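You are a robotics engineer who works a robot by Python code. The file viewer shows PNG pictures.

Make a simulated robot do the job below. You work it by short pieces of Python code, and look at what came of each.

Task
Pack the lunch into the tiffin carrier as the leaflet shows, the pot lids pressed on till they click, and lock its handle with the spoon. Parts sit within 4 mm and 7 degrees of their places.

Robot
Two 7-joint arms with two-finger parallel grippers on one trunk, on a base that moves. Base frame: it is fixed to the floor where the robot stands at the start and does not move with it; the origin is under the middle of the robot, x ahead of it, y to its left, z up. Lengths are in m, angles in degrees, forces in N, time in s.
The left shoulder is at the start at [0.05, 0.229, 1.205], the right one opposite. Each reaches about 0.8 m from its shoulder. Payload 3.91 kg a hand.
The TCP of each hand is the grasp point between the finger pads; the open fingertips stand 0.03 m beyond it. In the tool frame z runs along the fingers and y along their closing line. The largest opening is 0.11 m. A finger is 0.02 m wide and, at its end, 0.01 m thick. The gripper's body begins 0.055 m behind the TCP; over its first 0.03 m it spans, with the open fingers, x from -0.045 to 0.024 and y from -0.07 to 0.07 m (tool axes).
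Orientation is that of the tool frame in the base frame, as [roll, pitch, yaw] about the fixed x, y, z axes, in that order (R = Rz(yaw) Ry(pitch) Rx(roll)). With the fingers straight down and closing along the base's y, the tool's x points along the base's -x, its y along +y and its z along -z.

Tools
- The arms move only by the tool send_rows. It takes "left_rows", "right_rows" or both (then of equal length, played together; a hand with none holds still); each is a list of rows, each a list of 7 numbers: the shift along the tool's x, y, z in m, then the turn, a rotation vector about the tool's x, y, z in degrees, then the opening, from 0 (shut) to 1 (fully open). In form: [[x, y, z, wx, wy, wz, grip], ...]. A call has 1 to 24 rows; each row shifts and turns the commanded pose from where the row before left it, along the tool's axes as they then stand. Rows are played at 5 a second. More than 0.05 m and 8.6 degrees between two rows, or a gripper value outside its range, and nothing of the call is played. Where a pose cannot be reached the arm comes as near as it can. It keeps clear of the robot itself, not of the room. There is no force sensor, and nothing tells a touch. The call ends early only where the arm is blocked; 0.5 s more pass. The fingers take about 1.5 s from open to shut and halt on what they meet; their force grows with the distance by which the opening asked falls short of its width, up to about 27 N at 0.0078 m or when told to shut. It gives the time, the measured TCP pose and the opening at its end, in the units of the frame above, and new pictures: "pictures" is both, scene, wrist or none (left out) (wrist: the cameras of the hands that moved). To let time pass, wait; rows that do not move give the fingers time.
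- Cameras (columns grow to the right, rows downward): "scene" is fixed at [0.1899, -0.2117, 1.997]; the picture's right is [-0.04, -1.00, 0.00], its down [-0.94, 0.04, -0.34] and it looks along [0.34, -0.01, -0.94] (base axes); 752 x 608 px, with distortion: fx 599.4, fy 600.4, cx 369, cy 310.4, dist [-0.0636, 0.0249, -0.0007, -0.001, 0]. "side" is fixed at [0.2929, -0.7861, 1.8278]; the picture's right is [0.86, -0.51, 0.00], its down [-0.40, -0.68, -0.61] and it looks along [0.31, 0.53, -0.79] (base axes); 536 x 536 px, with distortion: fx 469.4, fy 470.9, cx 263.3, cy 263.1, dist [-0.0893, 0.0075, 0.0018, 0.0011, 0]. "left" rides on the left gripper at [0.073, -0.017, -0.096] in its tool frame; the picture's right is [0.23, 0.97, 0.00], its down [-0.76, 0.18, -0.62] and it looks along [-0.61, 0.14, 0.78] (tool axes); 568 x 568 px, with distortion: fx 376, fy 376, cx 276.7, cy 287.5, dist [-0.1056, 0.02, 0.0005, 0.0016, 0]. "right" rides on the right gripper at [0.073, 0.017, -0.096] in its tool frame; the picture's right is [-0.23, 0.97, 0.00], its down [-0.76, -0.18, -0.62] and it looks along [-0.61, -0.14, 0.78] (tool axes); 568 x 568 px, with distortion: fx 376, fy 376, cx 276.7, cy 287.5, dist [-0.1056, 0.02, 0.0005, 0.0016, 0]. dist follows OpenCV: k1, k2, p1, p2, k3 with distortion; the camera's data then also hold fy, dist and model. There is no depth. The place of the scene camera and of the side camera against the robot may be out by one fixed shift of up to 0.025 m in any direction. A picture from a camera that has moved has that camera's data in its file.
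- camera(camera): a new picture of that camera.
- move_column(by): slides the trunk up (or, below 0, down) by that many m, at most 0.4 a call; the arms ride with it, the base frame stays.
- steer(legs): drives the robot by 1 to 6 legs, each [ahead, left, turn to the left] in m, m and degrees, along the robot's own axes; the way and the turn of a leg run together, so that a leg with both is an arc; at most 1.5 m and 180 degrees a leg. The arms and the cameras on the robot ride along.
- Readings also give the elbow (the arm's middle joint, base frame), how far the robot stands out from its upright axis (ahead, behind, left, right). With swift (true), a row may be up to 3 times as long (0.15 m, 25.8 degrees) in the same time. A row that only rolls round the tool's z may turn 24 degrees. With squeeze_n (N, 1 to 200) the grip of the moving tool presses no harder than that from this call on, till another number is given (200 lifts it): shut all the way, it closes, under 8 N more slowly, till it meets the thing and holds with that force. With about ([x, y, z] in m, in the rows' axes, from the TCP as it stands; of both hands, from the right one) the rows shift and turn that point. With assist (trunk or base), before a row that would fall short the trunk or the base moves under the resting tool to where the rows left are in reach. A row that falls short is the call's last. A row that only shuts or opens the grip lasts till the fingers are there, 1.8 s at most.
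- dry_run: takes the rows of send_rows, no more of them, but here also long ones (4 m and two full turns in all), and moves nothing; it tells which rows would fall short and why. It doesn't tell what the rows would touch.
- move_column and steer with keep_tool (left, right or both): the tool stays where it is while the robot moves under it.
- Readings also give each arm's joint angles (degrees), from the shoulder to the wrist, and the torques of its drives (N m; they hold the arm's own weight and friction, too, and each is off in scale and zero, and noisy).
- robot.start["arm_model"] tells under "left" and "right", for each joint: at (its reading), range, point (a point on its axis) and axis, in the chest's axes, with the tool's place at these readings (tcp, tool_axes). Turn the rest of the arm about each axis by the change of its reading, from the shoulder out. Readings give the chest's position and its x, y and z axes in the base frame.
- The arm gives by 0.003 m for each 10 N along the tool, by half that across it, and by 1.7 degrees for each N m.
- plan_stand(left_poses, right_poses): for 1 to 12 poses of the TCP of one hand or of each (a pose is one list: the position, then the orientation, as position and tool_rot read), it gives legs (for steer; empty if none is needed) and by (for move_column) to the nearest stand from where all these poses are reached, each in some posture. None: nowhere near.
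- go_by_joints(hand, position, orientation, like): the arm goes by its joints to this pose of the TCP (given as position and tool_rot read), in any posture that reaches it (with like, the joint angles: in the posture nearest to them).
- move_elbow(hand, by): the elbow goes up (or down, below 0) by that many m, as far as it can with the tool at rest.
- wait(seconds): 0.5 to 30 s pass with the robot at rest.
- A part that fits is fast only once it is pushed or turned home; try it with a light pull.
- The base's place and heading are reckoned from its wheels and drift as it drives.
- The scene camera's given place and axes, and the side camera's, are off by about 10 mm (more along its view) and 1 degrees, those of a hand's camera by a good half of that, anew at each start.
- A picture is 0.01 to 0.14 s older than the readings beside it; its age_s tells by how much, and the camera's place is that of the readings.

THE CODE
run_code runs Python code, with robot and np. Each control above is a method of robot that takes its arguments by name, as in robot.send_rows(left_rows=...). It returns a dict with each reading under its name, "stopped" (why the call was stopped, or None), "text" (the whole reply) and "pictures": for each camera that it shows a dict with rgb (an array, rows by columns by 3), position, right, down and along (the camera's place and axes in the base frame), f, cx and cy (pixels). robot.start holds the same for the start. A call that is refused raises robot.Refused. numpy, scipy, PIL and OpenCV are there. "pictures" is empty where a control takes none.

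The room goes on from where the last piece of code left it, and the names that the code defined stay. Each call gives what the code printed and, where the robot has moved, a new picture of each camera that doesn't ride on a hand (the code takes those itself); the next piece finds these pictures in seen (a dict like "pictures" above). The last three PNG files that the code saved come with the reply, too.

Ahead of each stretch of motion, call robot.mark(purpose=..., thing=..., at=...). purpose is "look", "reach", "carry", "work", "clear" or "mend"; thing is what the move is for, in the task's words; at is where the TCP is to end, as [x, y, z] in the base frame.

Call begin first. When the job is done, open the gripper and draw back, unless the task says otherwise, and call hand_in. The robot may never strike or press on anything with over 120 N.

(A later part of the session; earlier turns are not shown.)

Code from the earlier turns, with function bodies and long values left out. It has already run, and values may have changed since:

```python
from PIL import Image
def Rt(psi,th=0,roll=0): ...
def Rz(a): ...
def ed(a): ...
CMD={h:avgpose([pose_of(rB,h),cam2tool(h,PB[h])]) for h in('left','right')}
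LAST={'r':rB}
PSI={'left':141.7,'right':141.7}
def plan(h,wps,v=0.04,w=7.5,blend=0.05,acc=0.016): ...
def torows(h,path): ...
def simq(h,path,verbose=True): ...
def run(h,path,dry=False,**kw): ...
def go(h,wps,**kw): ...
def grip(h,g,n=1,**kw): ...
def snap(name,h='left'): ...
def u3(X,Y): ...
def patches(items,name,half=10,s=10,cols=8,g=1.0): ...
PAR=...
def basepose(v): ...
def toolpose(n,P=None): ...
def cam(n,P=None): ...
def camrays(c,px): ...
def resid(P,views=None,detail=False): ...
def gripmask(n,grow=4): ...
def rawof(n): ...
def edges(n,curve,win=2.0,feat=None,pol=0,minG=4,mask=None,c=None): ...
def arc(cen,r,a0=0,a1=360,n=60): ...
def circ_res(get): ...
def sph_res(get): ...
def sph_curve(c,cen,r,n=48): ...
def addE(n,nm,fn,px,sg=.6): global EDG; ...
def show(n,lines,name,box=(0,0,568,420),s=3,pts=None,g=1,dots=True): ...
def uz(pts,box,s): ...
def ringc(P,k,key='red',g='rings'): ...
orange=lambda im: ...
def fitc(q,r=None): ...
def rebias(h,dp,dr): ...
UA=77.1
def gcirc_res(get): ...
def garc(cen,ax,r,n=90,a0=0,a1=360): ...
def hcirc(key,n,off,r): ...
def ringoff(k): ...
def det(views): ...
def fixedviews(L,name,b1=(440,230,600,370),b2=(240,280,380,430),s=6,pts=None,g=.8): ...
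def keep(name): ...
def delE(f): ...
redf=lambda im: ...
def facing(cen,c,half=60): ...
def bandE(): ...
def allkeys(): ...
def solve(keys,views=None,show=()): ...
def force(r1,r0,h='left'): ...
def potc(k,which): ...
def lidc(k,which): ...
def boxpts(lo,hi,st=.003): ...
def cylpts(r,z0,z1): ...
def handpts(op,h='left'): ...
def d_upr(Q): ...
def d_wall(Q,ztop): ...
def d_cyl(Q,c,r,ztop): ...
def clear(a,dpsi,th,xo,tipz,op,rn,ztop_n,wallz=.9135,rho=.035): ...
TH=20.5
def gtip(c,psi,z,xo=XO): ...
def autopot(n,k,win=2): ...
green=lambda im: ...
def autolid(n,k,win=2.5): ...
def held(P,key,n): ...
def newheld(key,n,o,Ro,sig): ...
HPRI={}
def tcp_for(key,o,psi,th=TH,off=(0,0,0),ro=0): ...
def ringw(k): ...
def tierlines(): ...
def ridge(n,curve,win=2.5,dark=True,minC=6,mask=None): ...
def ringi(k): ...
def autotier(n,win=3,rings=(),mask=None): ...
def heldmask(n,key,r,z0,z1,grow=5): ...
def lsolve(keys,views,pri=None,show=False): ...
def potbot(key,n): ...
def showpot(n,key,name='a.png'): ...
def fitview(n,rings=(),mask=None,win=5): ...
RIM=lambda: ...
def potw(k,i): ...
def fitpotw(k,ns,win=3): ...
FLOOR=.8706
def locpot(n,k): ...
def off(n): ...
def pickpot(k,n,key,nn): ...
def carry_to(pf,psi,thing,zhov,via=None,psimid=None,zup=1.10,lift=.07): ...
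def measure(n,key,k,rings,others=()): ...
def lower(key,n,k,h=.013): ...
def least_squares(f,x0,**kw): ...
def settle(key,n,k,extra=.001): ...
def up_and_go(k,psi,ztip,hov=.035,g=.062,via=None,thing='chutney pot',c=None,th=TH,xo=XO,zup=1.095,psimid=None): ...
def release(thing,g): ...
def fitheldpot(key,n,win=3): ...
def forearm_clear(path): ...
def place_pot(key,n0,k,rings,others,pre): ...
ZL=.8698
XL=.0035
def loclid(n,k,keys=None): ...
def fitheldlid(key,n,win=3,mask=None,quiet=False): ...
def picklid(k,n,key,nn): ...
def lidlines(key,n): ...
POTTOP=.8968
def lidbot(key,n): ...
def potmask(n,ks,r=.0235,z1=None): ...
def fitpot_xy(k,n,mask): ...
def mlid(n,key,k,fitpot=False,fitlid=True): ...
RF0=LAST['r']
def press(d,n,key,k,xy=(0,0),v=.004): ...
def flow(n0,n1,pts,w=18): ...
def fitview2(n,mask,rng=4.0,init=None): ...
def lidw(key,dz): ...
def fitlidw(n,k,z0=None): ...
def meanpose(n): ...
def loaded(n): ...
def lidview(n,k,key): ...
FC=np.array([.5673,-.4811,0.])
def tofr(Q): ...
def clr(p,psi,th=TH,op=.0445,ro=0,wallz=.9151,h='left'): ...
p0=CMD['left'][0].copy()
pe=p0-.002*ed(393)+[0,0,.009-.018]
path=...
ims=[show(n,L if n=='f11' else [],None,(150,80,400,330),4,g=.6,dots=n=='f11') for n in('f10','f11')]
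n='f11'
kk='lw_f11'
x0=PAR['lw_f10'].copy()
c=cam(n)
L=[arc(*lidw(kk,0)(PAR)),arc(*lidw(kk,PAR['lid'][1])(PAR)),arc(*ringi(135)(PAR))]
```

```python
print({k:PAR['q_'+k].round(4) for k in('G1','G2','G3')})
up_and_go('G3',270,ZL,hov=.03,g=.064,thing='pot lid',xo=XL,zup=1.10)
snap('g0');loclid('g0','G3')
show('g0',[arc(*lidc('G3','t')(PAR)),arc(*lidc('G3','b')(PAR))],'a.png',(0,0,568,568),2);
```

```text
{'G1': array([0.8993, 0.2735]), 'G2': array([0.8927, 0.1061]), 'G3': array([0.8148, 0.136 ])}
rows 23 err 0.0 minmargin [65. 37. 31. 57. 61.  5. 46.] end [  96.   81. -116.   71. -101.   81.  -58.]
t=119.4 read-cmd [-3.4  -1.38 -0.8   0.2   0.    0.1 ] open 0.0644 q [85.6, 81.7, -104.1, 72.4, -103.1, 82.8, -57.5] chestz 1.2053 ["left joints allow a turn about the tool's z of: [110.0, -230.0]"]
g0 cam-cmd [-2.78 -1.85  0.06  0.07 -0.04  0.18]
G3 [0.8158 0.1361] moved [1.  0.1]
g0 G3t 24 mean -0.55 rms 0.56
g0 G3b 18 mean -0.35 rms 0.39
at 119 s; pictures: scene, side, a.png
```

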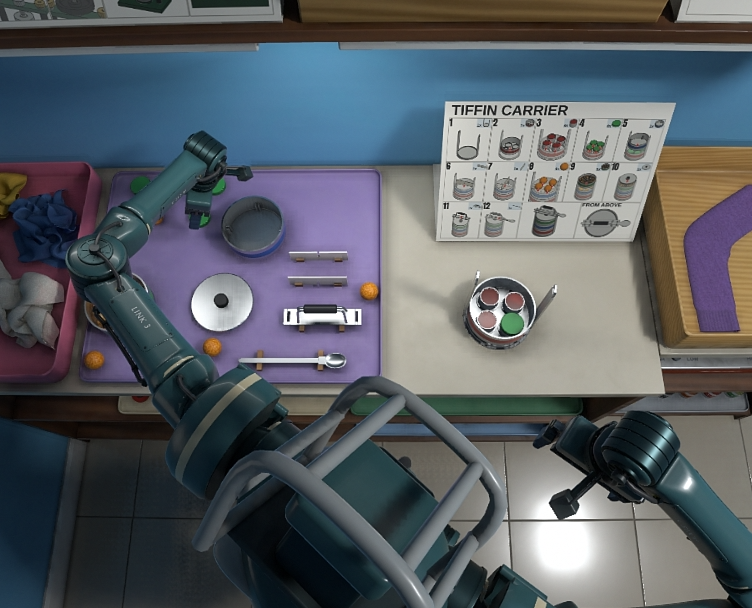

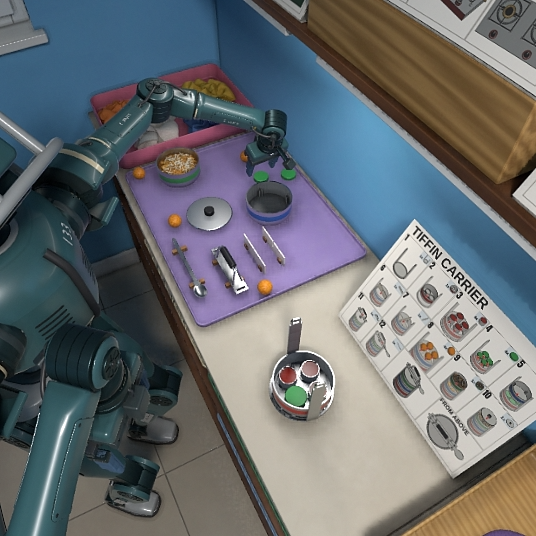

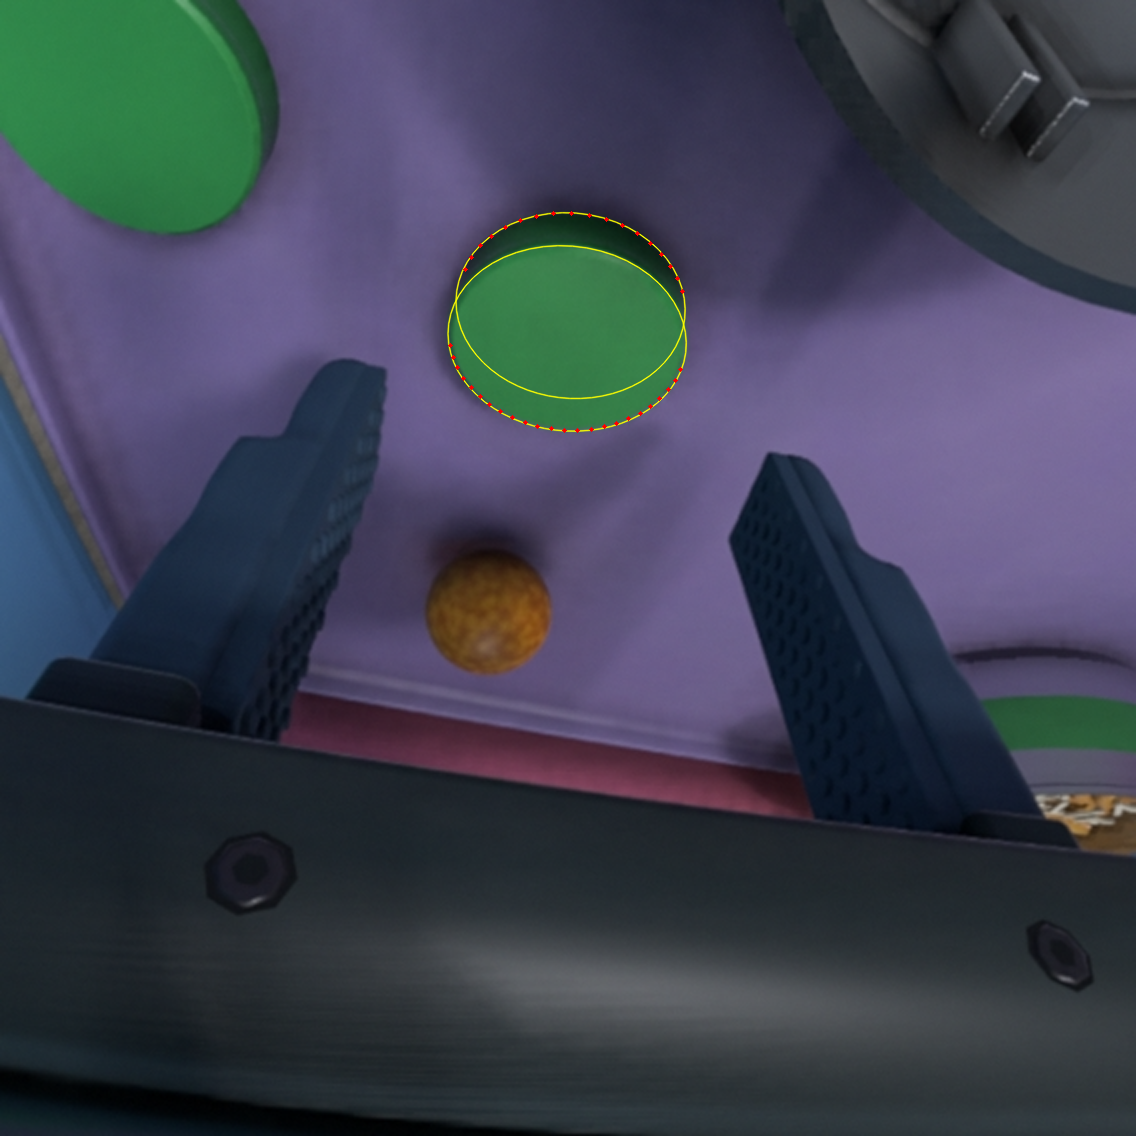

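```python
keep('g0')
lsolve(['q_G3','v_g0'],['g0'],show=True);det(['g0'])
picklid('G3','g0','h_l2','g1')
show('g1',lidlines('h_l2','g1'),'a.png',(150,100,420,340),4,g=.7);
```

```text
q_G3 [815.71 136.8 ] +- [0.81 0.83]
v_g0 [ 0.   -0.    0.94  0.02  0.   -0.  ] +- [0.8  0.8  0.27 1.19 1.2  1.2 ]
g0 G3t 24 mean -0.04 rms 0.11
g0 G3b 18 mean -0.03 rms 0.16
t=120.7 read-cmd [-2.47 -0.87  0.9   0.2   0.    0.1 ] open 0.0566 q [81.5, 79.1, -105.3, 68.5, -101.3, 77.8, -57.6] chestz 1.2053 ["left joints allow a turn about the tool's z of: [110.0, -230.0]"]
F [ 0.4 -1.6  0. ]
t=121.7 read-cmd [-2.57 -0.67  0.8   0.2   0.    0.2 ] open 0.0444 q [81.5, 79.1, -105.3, 68.5, -101.3, 77.8, -57.6] chestz 1.2053 ["left joints allow a turn about the tool's z of: [110.0, -230.0]"]
g1 cam-cmd [-2.18 -1.58  2.35  0.17  0.04  0.32]
[ 1.93637466  0.45448808 24.11210653]
h_l2 [ 1.54 -0.04 25.05] [-0.01 -0.41  0.  ]
g1 ht 22 mean -0.02 rms 0.17
g1 hb 25 mean -0.01 rms 0.23
at 122 s; pictures: scene, side, a.png
```

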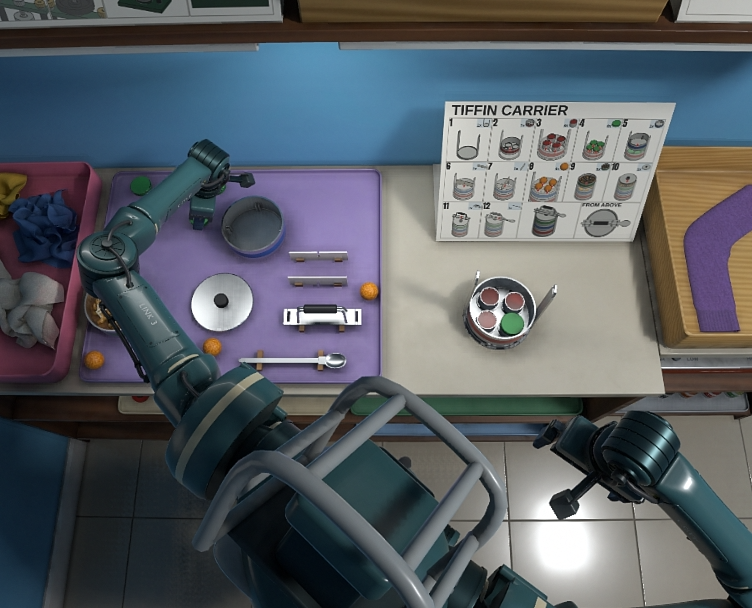

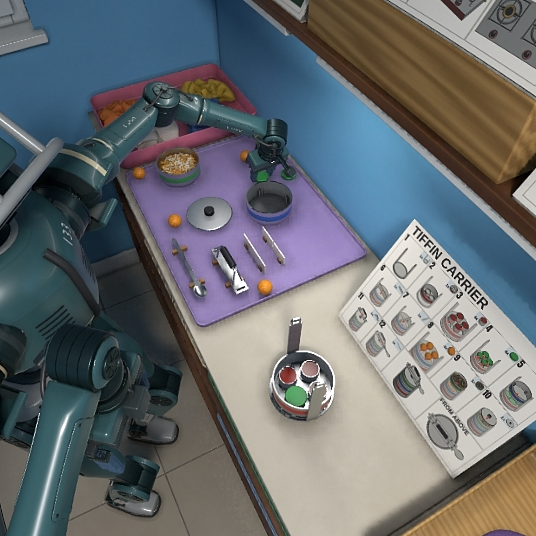

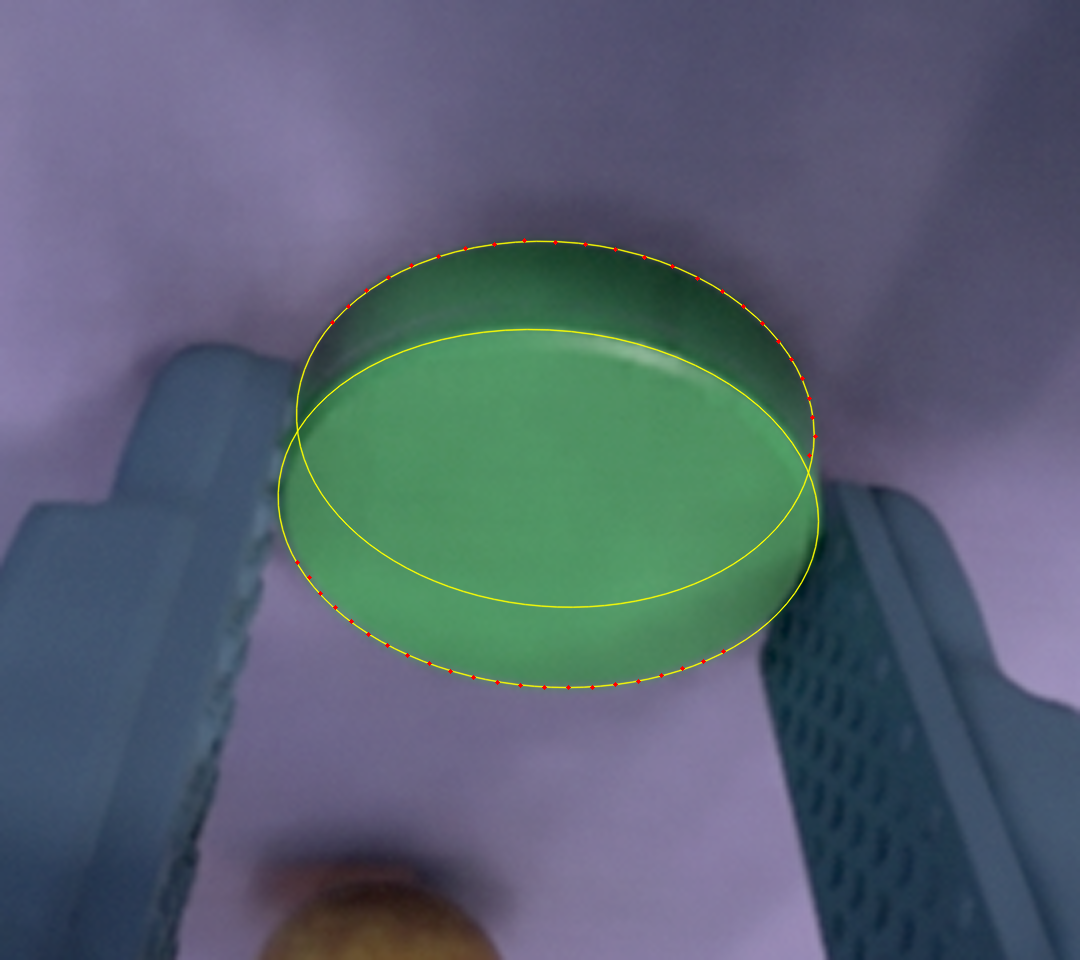

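```python
key='h_l2';k=45;psi=301
pf=tcp_for(key,np.r_[PAR['pw_%d'%k][:2],POTTOP],psi,off=(0,0,-PAR['lid'][1]));print(pf,clr(pf,psi),clr(pf+[0,0,.1],psi))
carry_to(pf,psi,'pot lid',pf[2]+.04,zup=1.09)
snap('g2');e=mlid('g2',key,k,True)
```

```text
[ 0.55262455 -0.45856811  0.93047001] [11.1  7.9 31.8  4.2] [11.1 37.3 64.7 85.7]
rows 21 err 0.0 minmargin [ 60.  22.  29.  48.  60.   5. 113.] end [  96.   -1. -118.   50.  -58.   92.   24.]
t=126.4 read-cmd [ 1.68  0.97  1.73 -0.18  0.11  0.07] open 0.0444 q [93.7, 0.7, -111.1, 50.4, -64.2, 94.7, 25.7] chestz 1.2029 ["left joints allow a turn about the tool's z of: [200.0, -150.0]"]
g2 cam-cmd [ 0.81  0.27  1.58 -0.24  0.12  0.17]
h_l2 [ 1.87  0.07 24.9 ] [-0.05 -0.12  0.  ]
view g2 [0.07 0.3  1.04] [-0.01  0.01  0.  ]
pot 45 [ 0.549  -0.4521  0.8968] off ring [ 0.1  -0.58]
pot top - lid bottom [ -0.84  -0.04 -42.15] tilt [0.12 0.16]
g2 ht 22 mean -0.04 rms 0.26
g2 hb 26 mean 0.03 rms 0.25
g2 red_o 50 mean -0.1 rms 0.22
g2 red_i 50 mean 0.08 rms 0.21
g2 pw45i 29 mean -0.04 rms 0.26
at 126 s; pictures: scene, side, a.png
```

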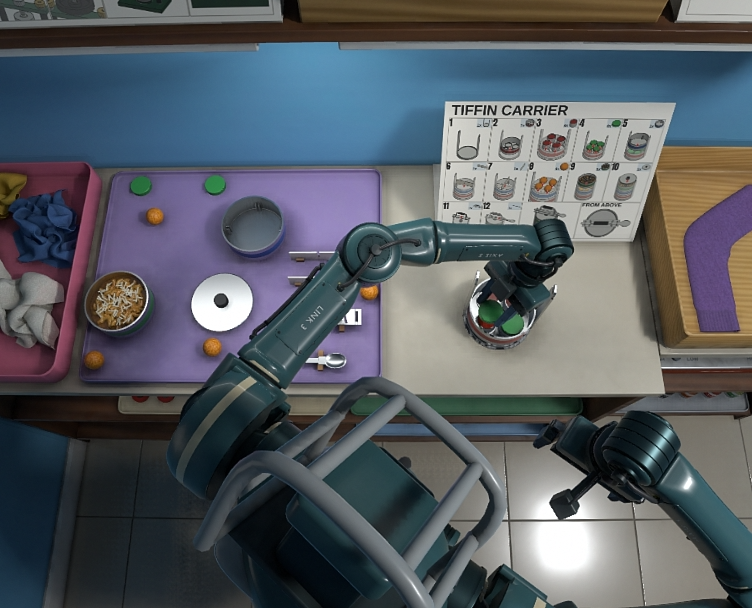

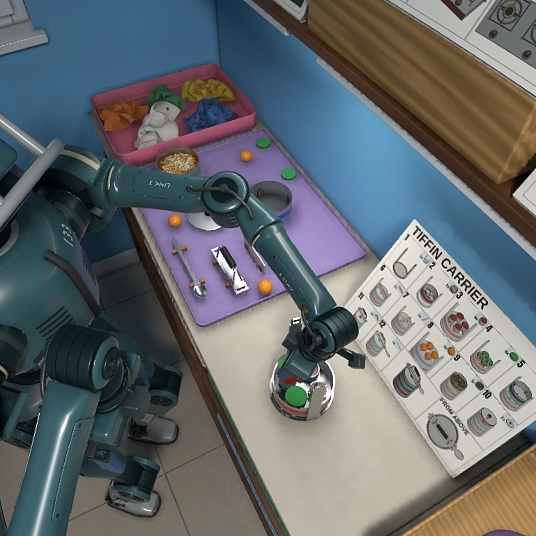

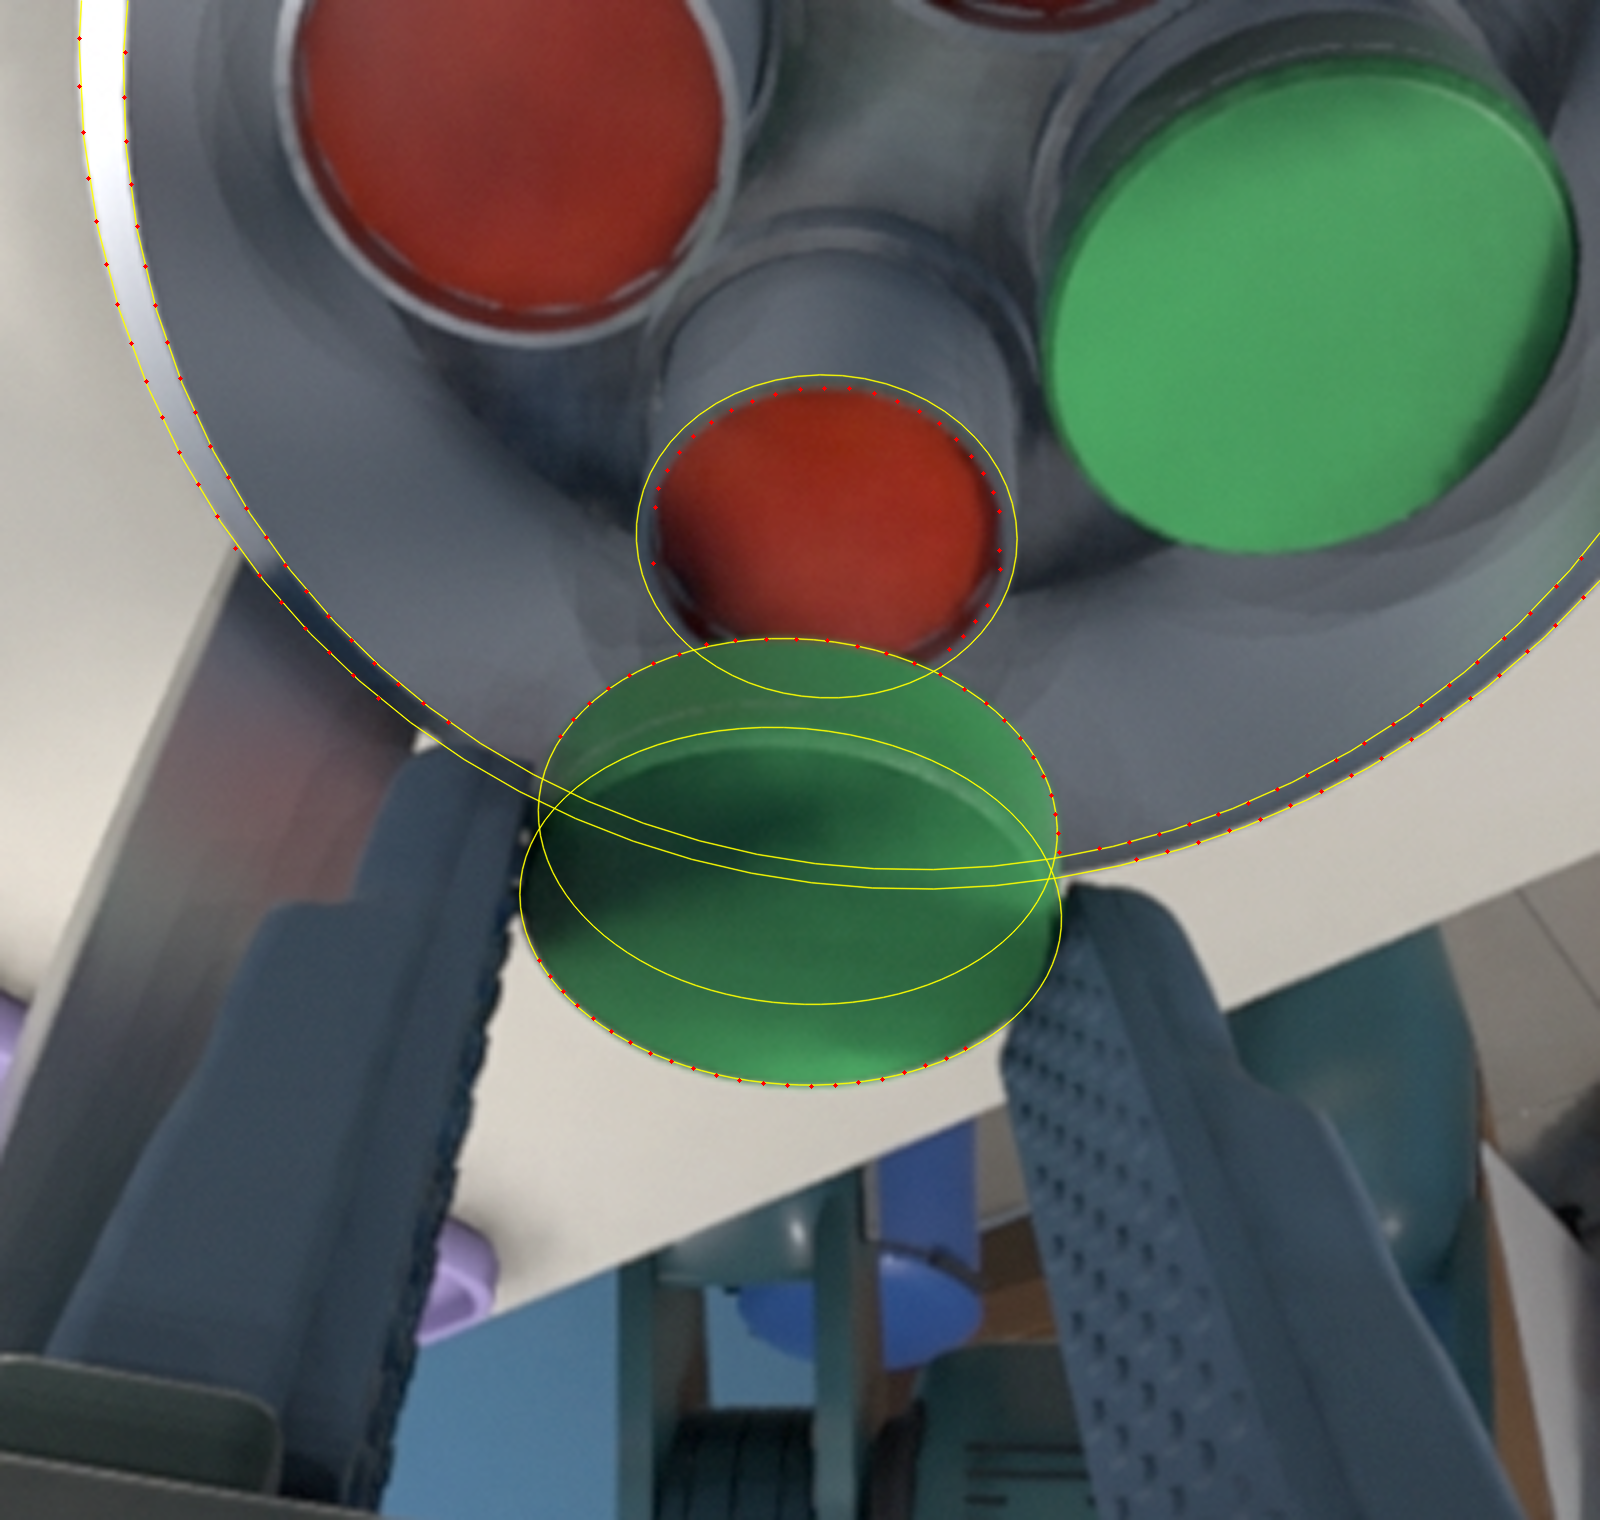

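```python
go('left',[dict(d=[e[0]*.9,e[1]*.9,e[2]+.004],v=.012)]);RF0=LAST['r']
snap('g3');e=mlid('g3',key,k,False,False)
```

```text
t=127.6 read-cmd [-1.17  0.5   2.78 -0.18  0.11  0.07] open 0.0444 q [89.7, -0.5, -112.3, 48.5, -66.0, 91.7, 24.9] chestz 1.2029 ["left joints allow a turn about the tool's z of: [190.0, -150.0]"]
g3 cam-cmd [-2.37  0.32  2.42 -0.18  0.2   0.05]
view g3 [-0.06  0.12  0.6 ] [0.   0.02 0.  ]
pot top - lid bottom [ 2.07  0.3  -4.19] tilt [0.16 0.13]
g3 red_o 50 mean -0.06 rms 0.18
g3 red_i 52 mean 0.04 rms 0.28
at 128 s; pictures: scene, side, a.png
```

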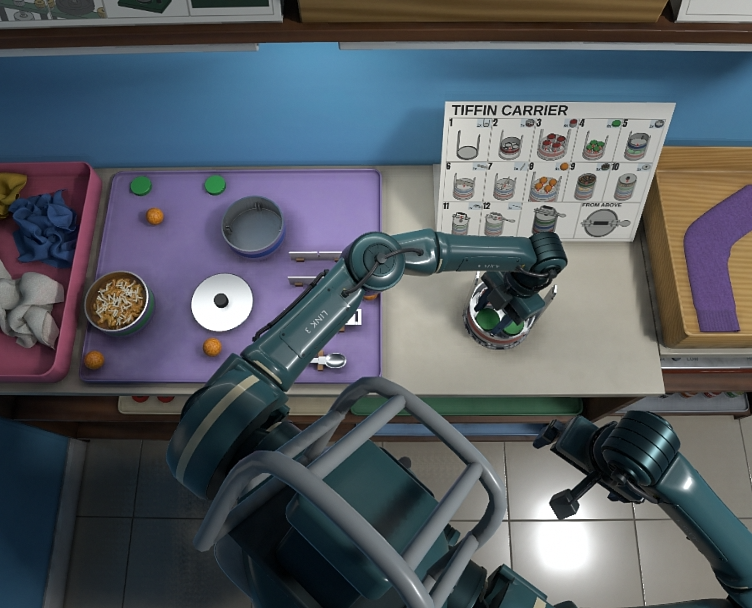

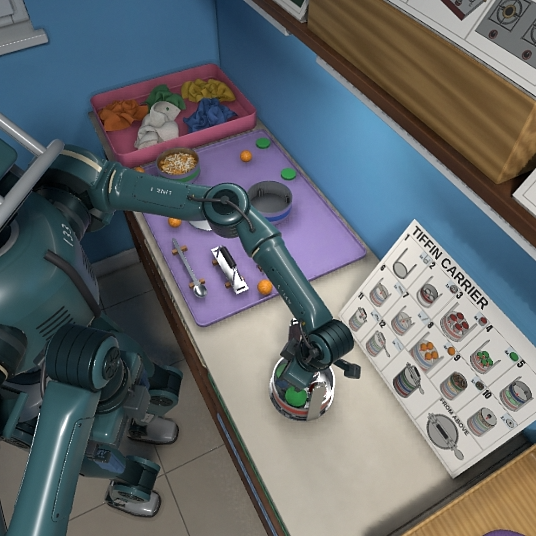

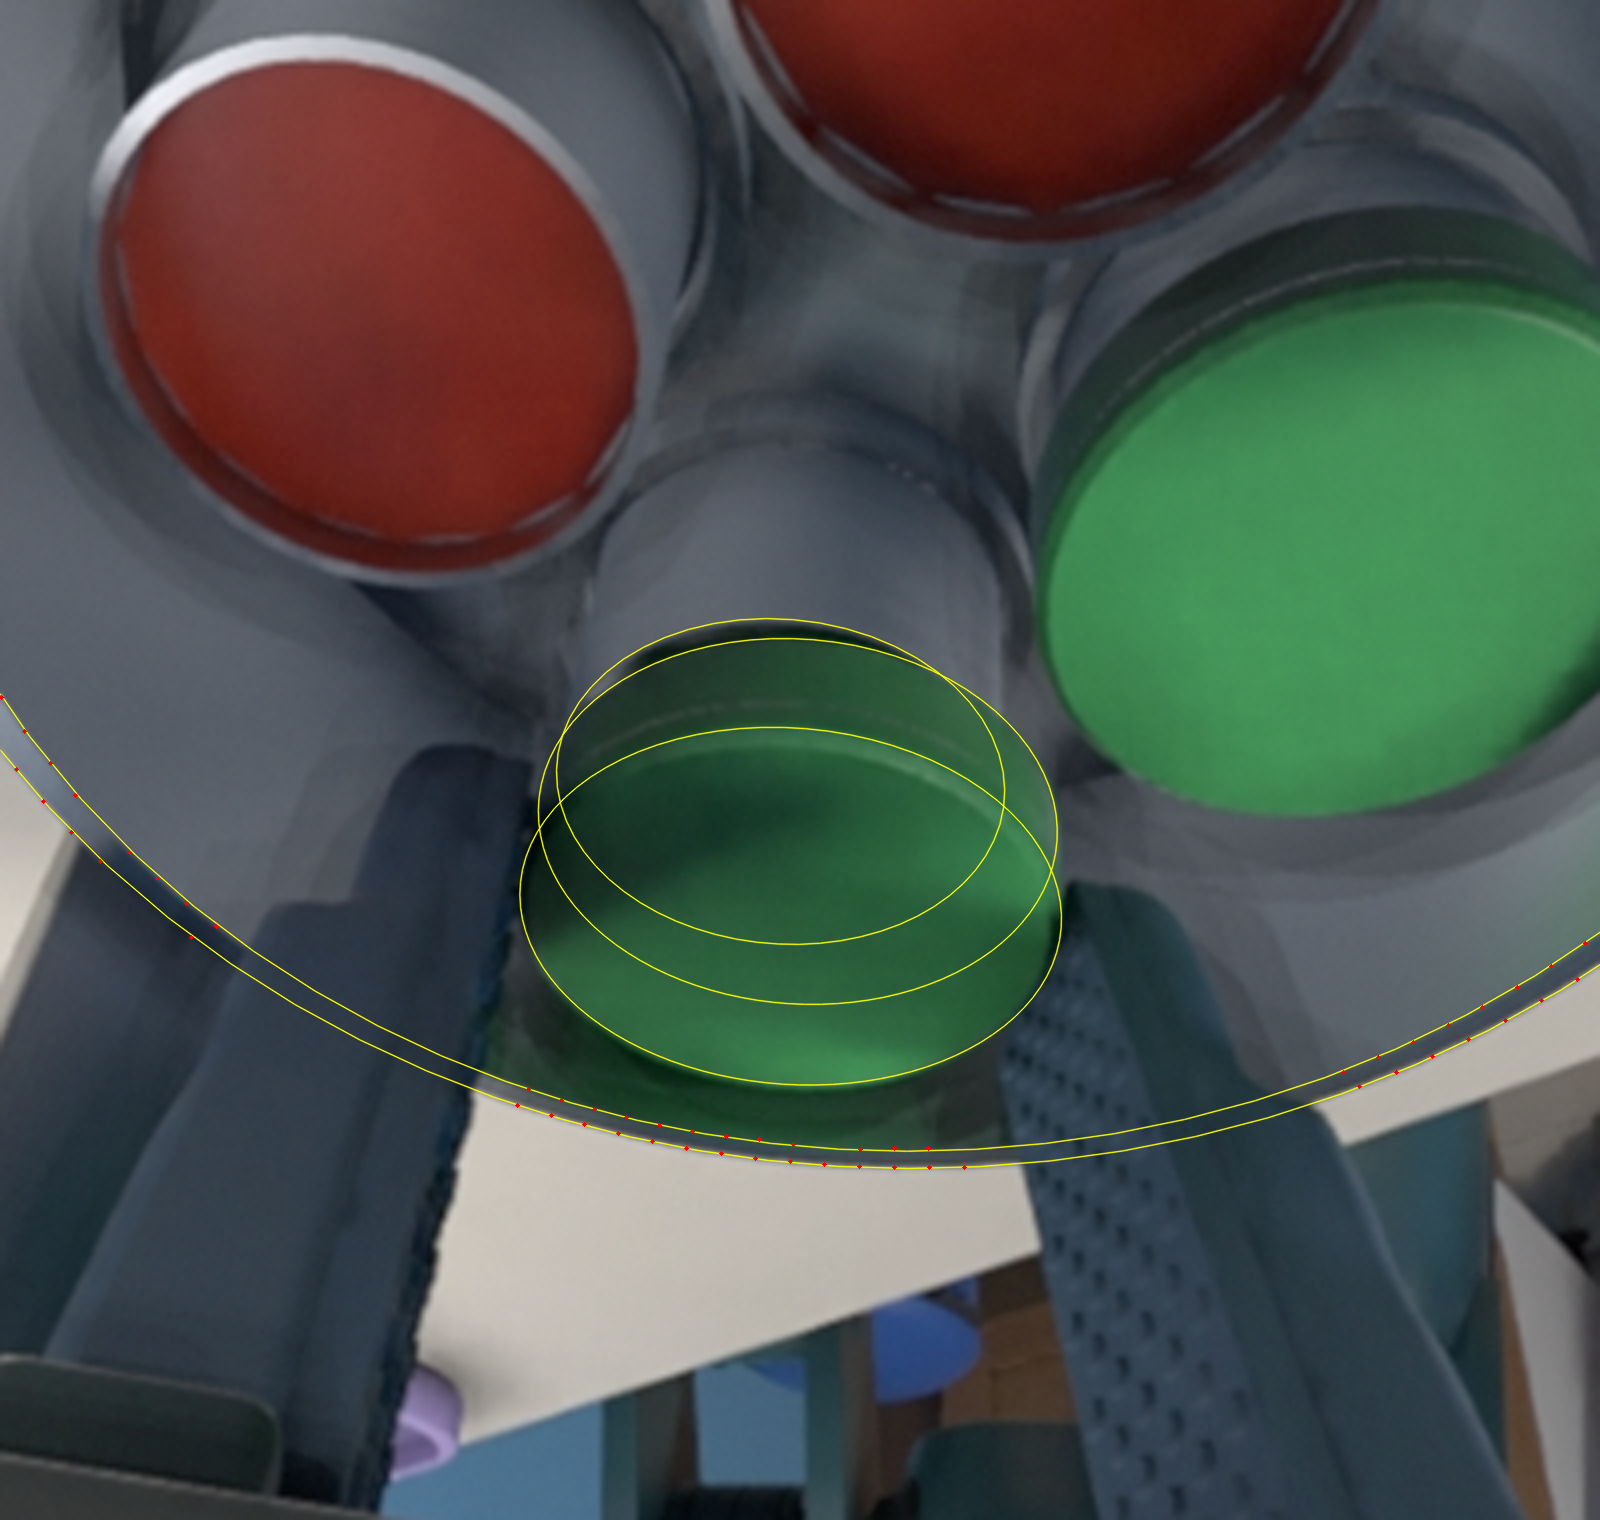

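```python
def slip(e,n,key,k,gain=.7,depth=.003):
    p0=CMD['left'][0];ps=PSI['left'];dx=np.r_[e[:2]*gain,0];zz=e[2]-depth
    run('left',np.array([np.r_[p0+dx+[0,0,z],ps,TH,0,0] for z in(e[2]*.3,e[2]*.8,(e[2]+zz)/2,zz)]));print('F',force(LAST['r'],RF0))
    snap(n);return mlid(n,key,k,False,False)
e=slip(e,'g4',key,k)
```

```text
t=128.6 read-cmd [ 0.08 -0.4   1.87 -0.18  0.11  0.07] open 0.0444 q [88.7, -1.0, -112.6, 46.9, -66.3, 91.4, 24.1] chestz 1.2029 ["left joints allow a turn about the tool's z of: [190.0, -150.0]"]
F [-0.1  1.5  1.6]
g4 cam-cmd [-0.24 -0.66  1.05 -0.16  0.22  0.13]
view g4 [-0.32 -0.03  0.83] [-0.    0.01 -0.  ]
pot top - lid bottom [-0.25  0.86  3.52] tilt [0.15 0.13]
g4 red_o 53 mean -0.12 rms 0.22
g4 red_i 54 mean 0.1 rms 0.23
at 129 s; pictures: scene, side, a.png
```

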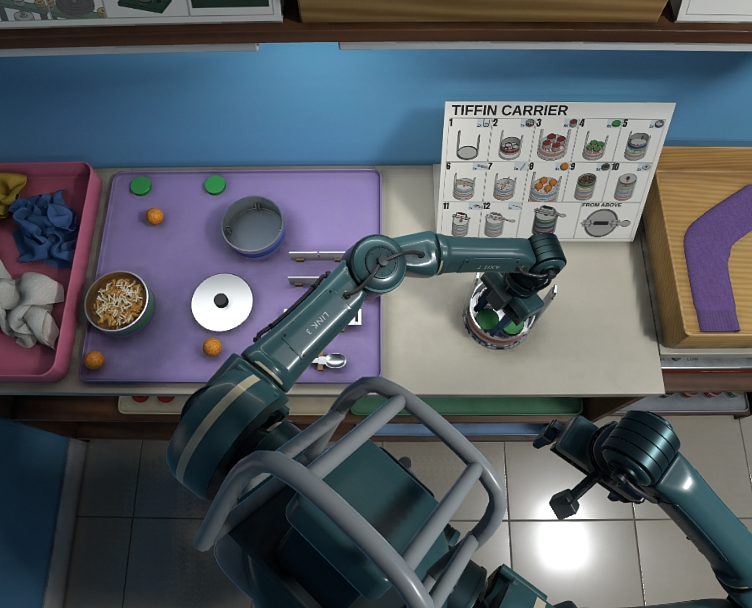

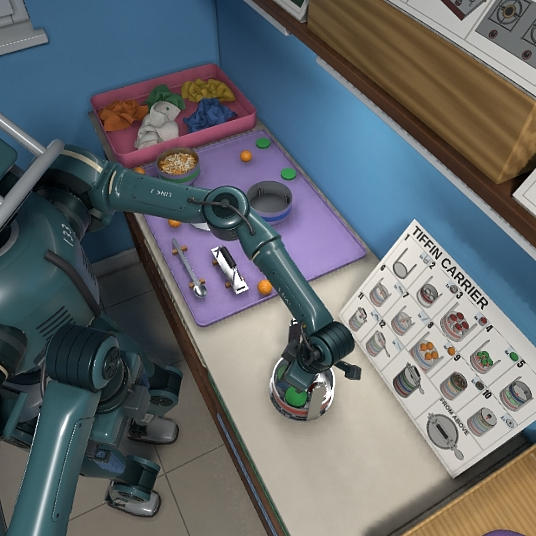

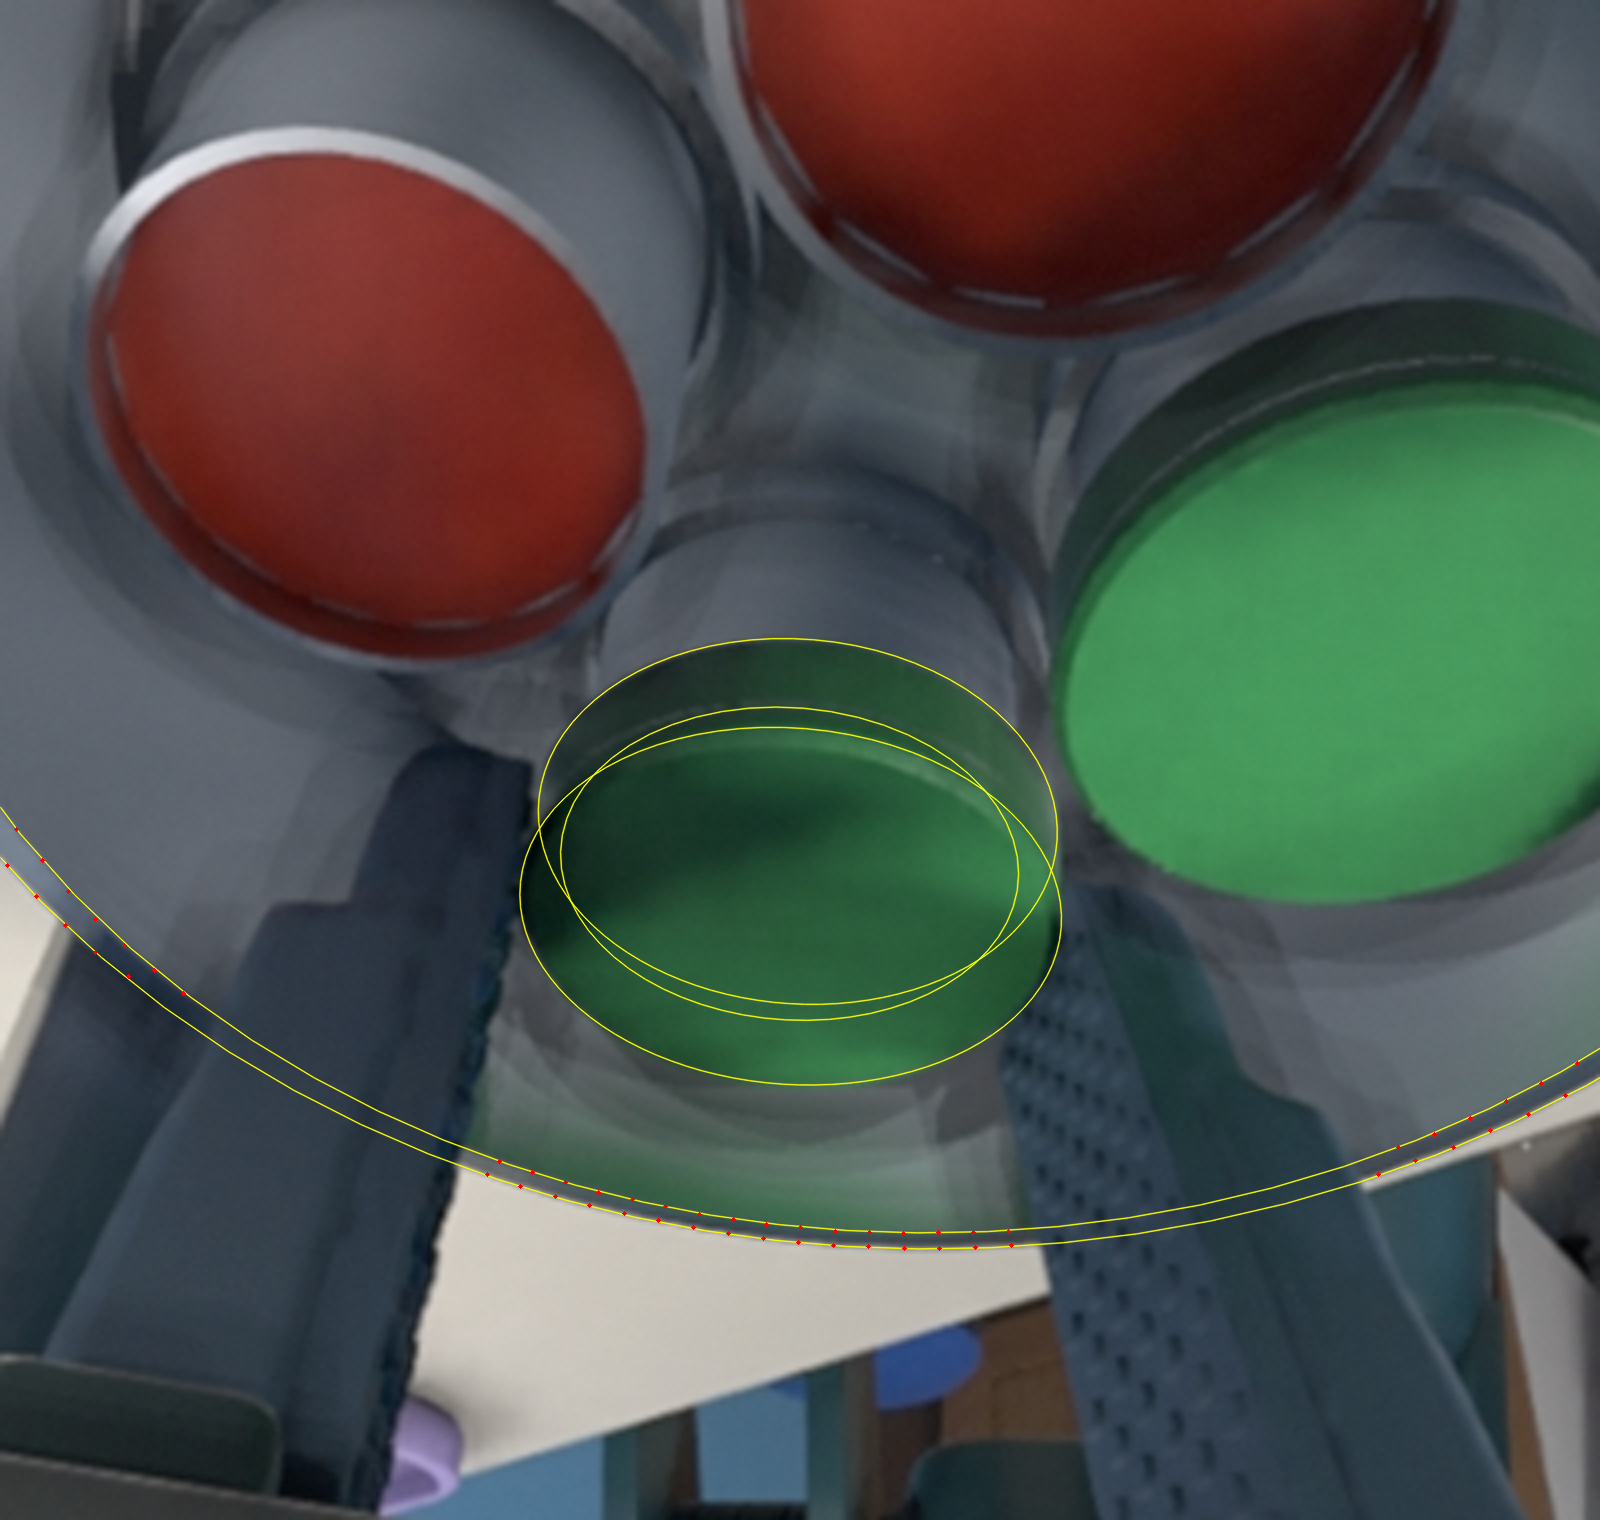

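```python
def presspull(e,n1,n2,key,k,over=.0125,lift=.0056):
    p0=CMD['left'][0].copy();ps=PSI['left'];rem=.0056-e[2];dx=np.r_[e[:2]*.5,0]
    robot.mark(purpose='work',thing='pot lid',at=list(map(float,p0+dx-[0,0,rem])))
    go('left',[dict(p=p0+dx-[0,0,rem+over],v=.004)]);print('F',force(LAST['r'],RF0));snap(n1);lidview(n1,k,key)
    return p0+dx-[0,0,rem]
ph=presspull(e,'g5','g6',key,k)
ims=[show(n,[],None,(150,80,400,330),4,g=.6,dots=False) for n in('g4','g5')]
Image.fromarray(np.hstack(ims)).save('a.png')
```

```text
t=129.8 read-cmd [ 1.1  -0.24 10.65  0.07  0.26  0.17] open 0.0445 q [87.7, -1.9, -112.7, 44.8, -66.6, 91.6, 23.0] chestz 1.2036 ["left joints allow a turn about the tool's z of: [190.0, -150.0]"]
F [-0.5  2.1 21.8]
g5 cam-cmd [ 0.09 -1.09 11.18  0.06  0.26  0.16]
view g5 [-0.35 -1.62  0.56] [-0.01  0.01 -0.  ]
g5 pot top - lid bottom [-0.44  0.95  5.66]
g5 red_o 51 mean -0.09 rms 0.25
g5 red_i 50 mean 0.08 rms 0.2
g5 lwt 23 mean 0.01 rms 0.28
g5 lwb 16 mean -0.01 rms 0.43
at 130 s; pictures: scene, side, a.png
```

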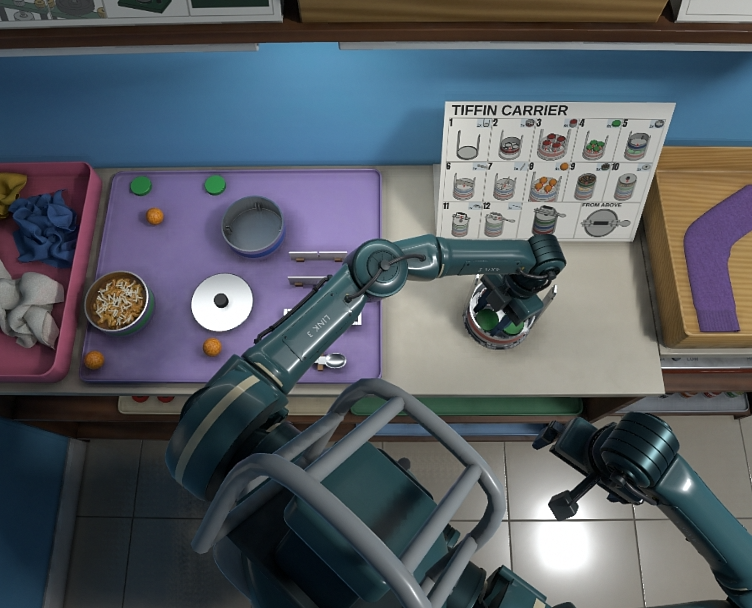

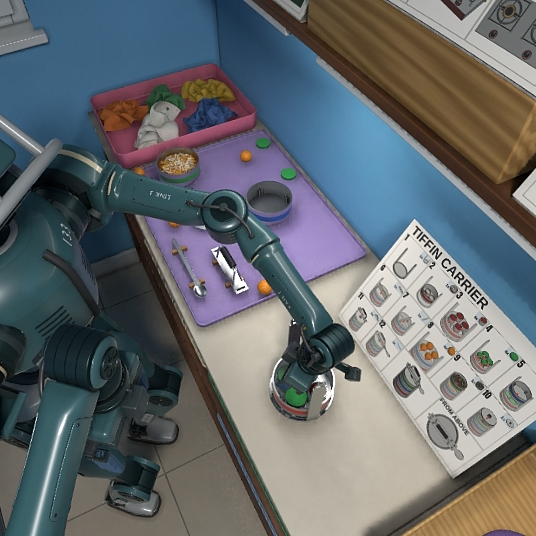

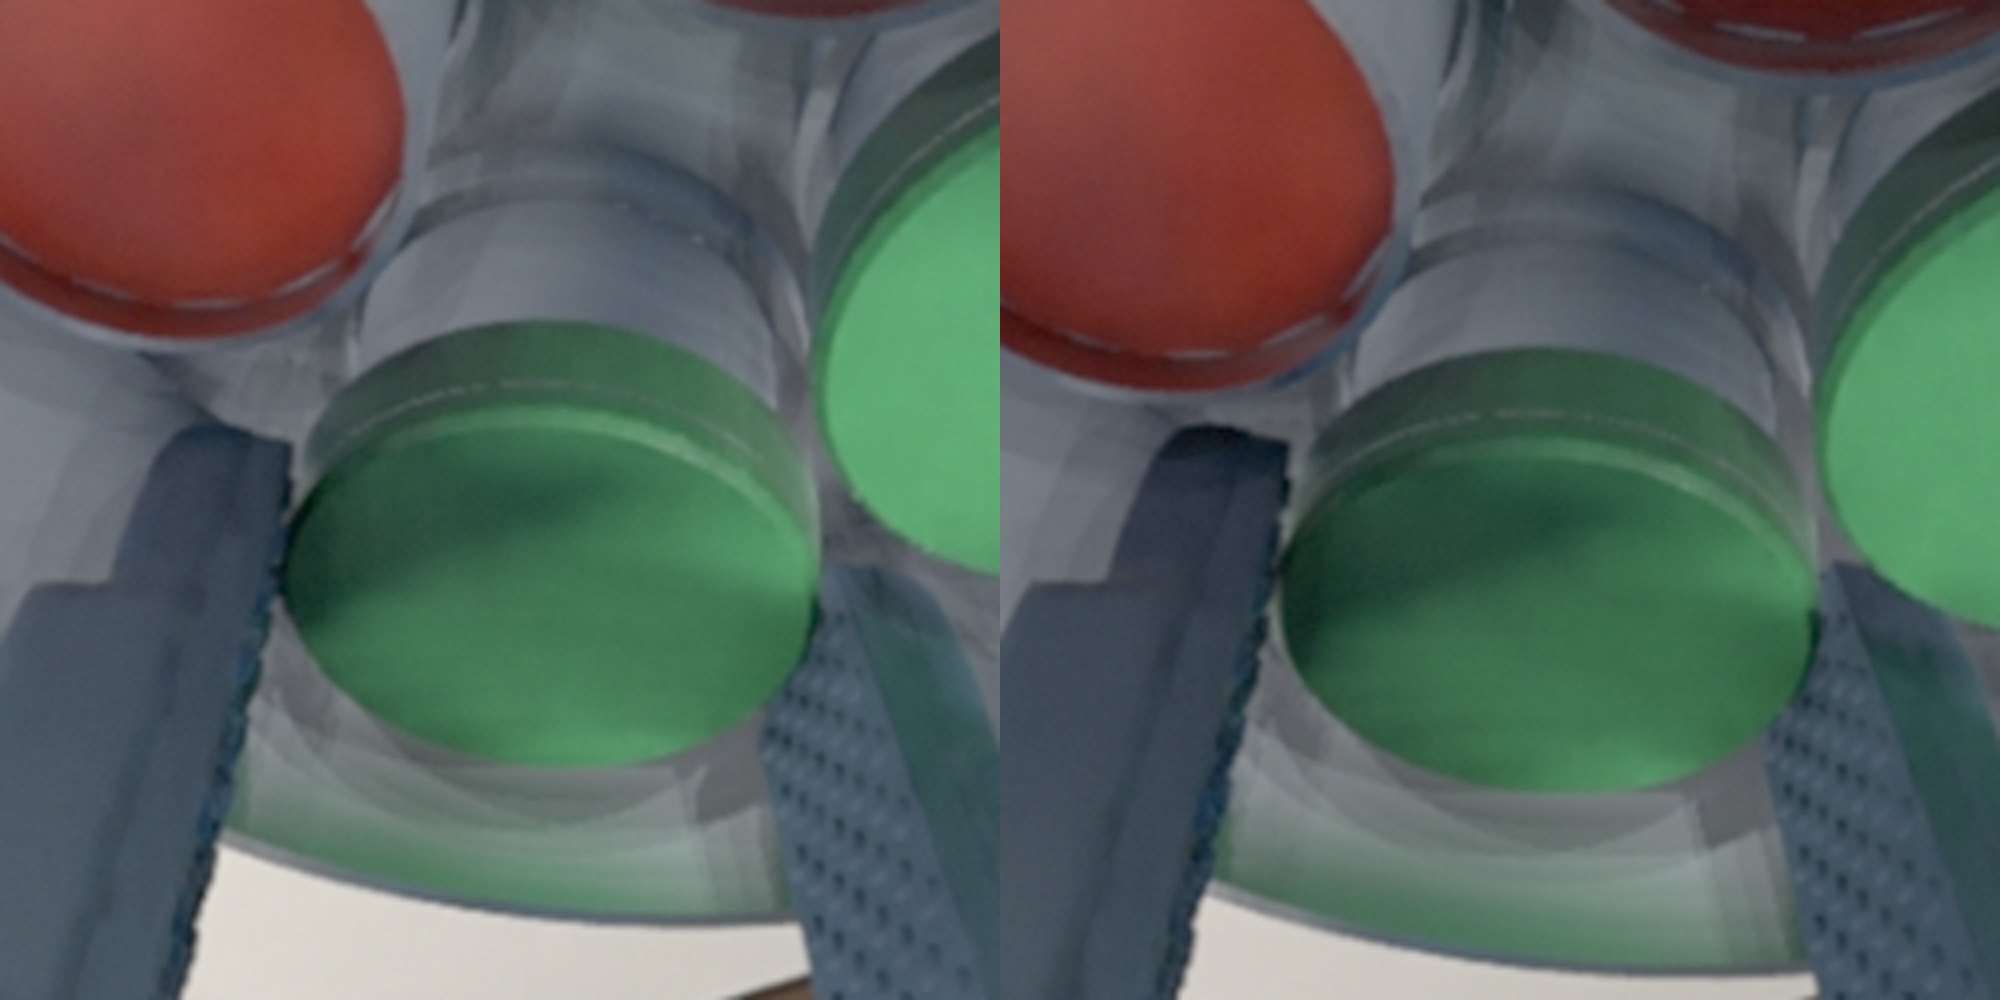

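```python
def pull(n,nprev,key,k,up=.015):
    go('left',[dict(d=[0,0,up],v=.008)]);print('F',force(LAST['r'],RF0));snap(n);PAR['v_'+n]=np.zeros(6)
    HPRI[key][1][[0,2]]=.004;fitheldlid(key,n,8);fitheldlid(key,n,3)
    fitview2(n,heldmask(n,key,.0228,0,-.0097)|potmask(n,(45,135,-45,-135)),rng=2.5)
    b=lidbot(key,n);e=np.r_[PAR['pw_%d'%k][:2],POTTOP]-b;print('pot top - lid bottom',(e*1000).round(2),'ring - lid',((ringw(k)-b)[:2]*1000).round(2))
    foot=b+[0,0,.0056-(POTTOP-FLOOR)]
    A=show(n,[arc(foot,.0195),arc(*ringi(k)(PAR)),arc(b,.0223)],None,(190,95,370,225),8,g=.6,dots=False)[:720]
    out=[A]
    for m in(n,nprev):
        B=show(m,[],None,(190,95,370,225),8,g=.6,dots=False)[:720]
        lo=np.percentile(B[80:480,400:1100],[1,99]);out.append(np.clip((B.astype(float)-lo[0])/(lo[1]-lo[0])*255,0,255).astype(np.uint8))
    Image.fromarray(np.vstack(out)).save('a.png');return e
e=pull('g6','g4',key,k)
```

```text
t=130.6 read-cmd [ 0.5  -1.34  1.25 -0.27  0.06  0.17] open 0.0449 q [88.5, -1.1, -112.4, 46.7, -66.5, 91.4, 24.0] chestz 1.2042 ["left joints allow a turn about the tool's z of: [190.0, -150.0]"]
F [0.3 1.4 1.5]
g6 cam-cmd [ 0.36 -0.71 -1.01 -0.26  0.04  0.14]
h_l2 [ 0.48  0.06 22.27] [ 0.02 -0.51 -0.  ]
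h_l2 [ 0.48  0.06 22.27] [ 0.02 -0.51 -0.  ]
view g6 [-0.44 -0.46  0.25] [-0.    0.02 -0.  ]
pot top - lid bottom [-0.17  0.83  1.63] ring - lid [-0.27  1.41]
at 131 s; pictures: scene, side
```

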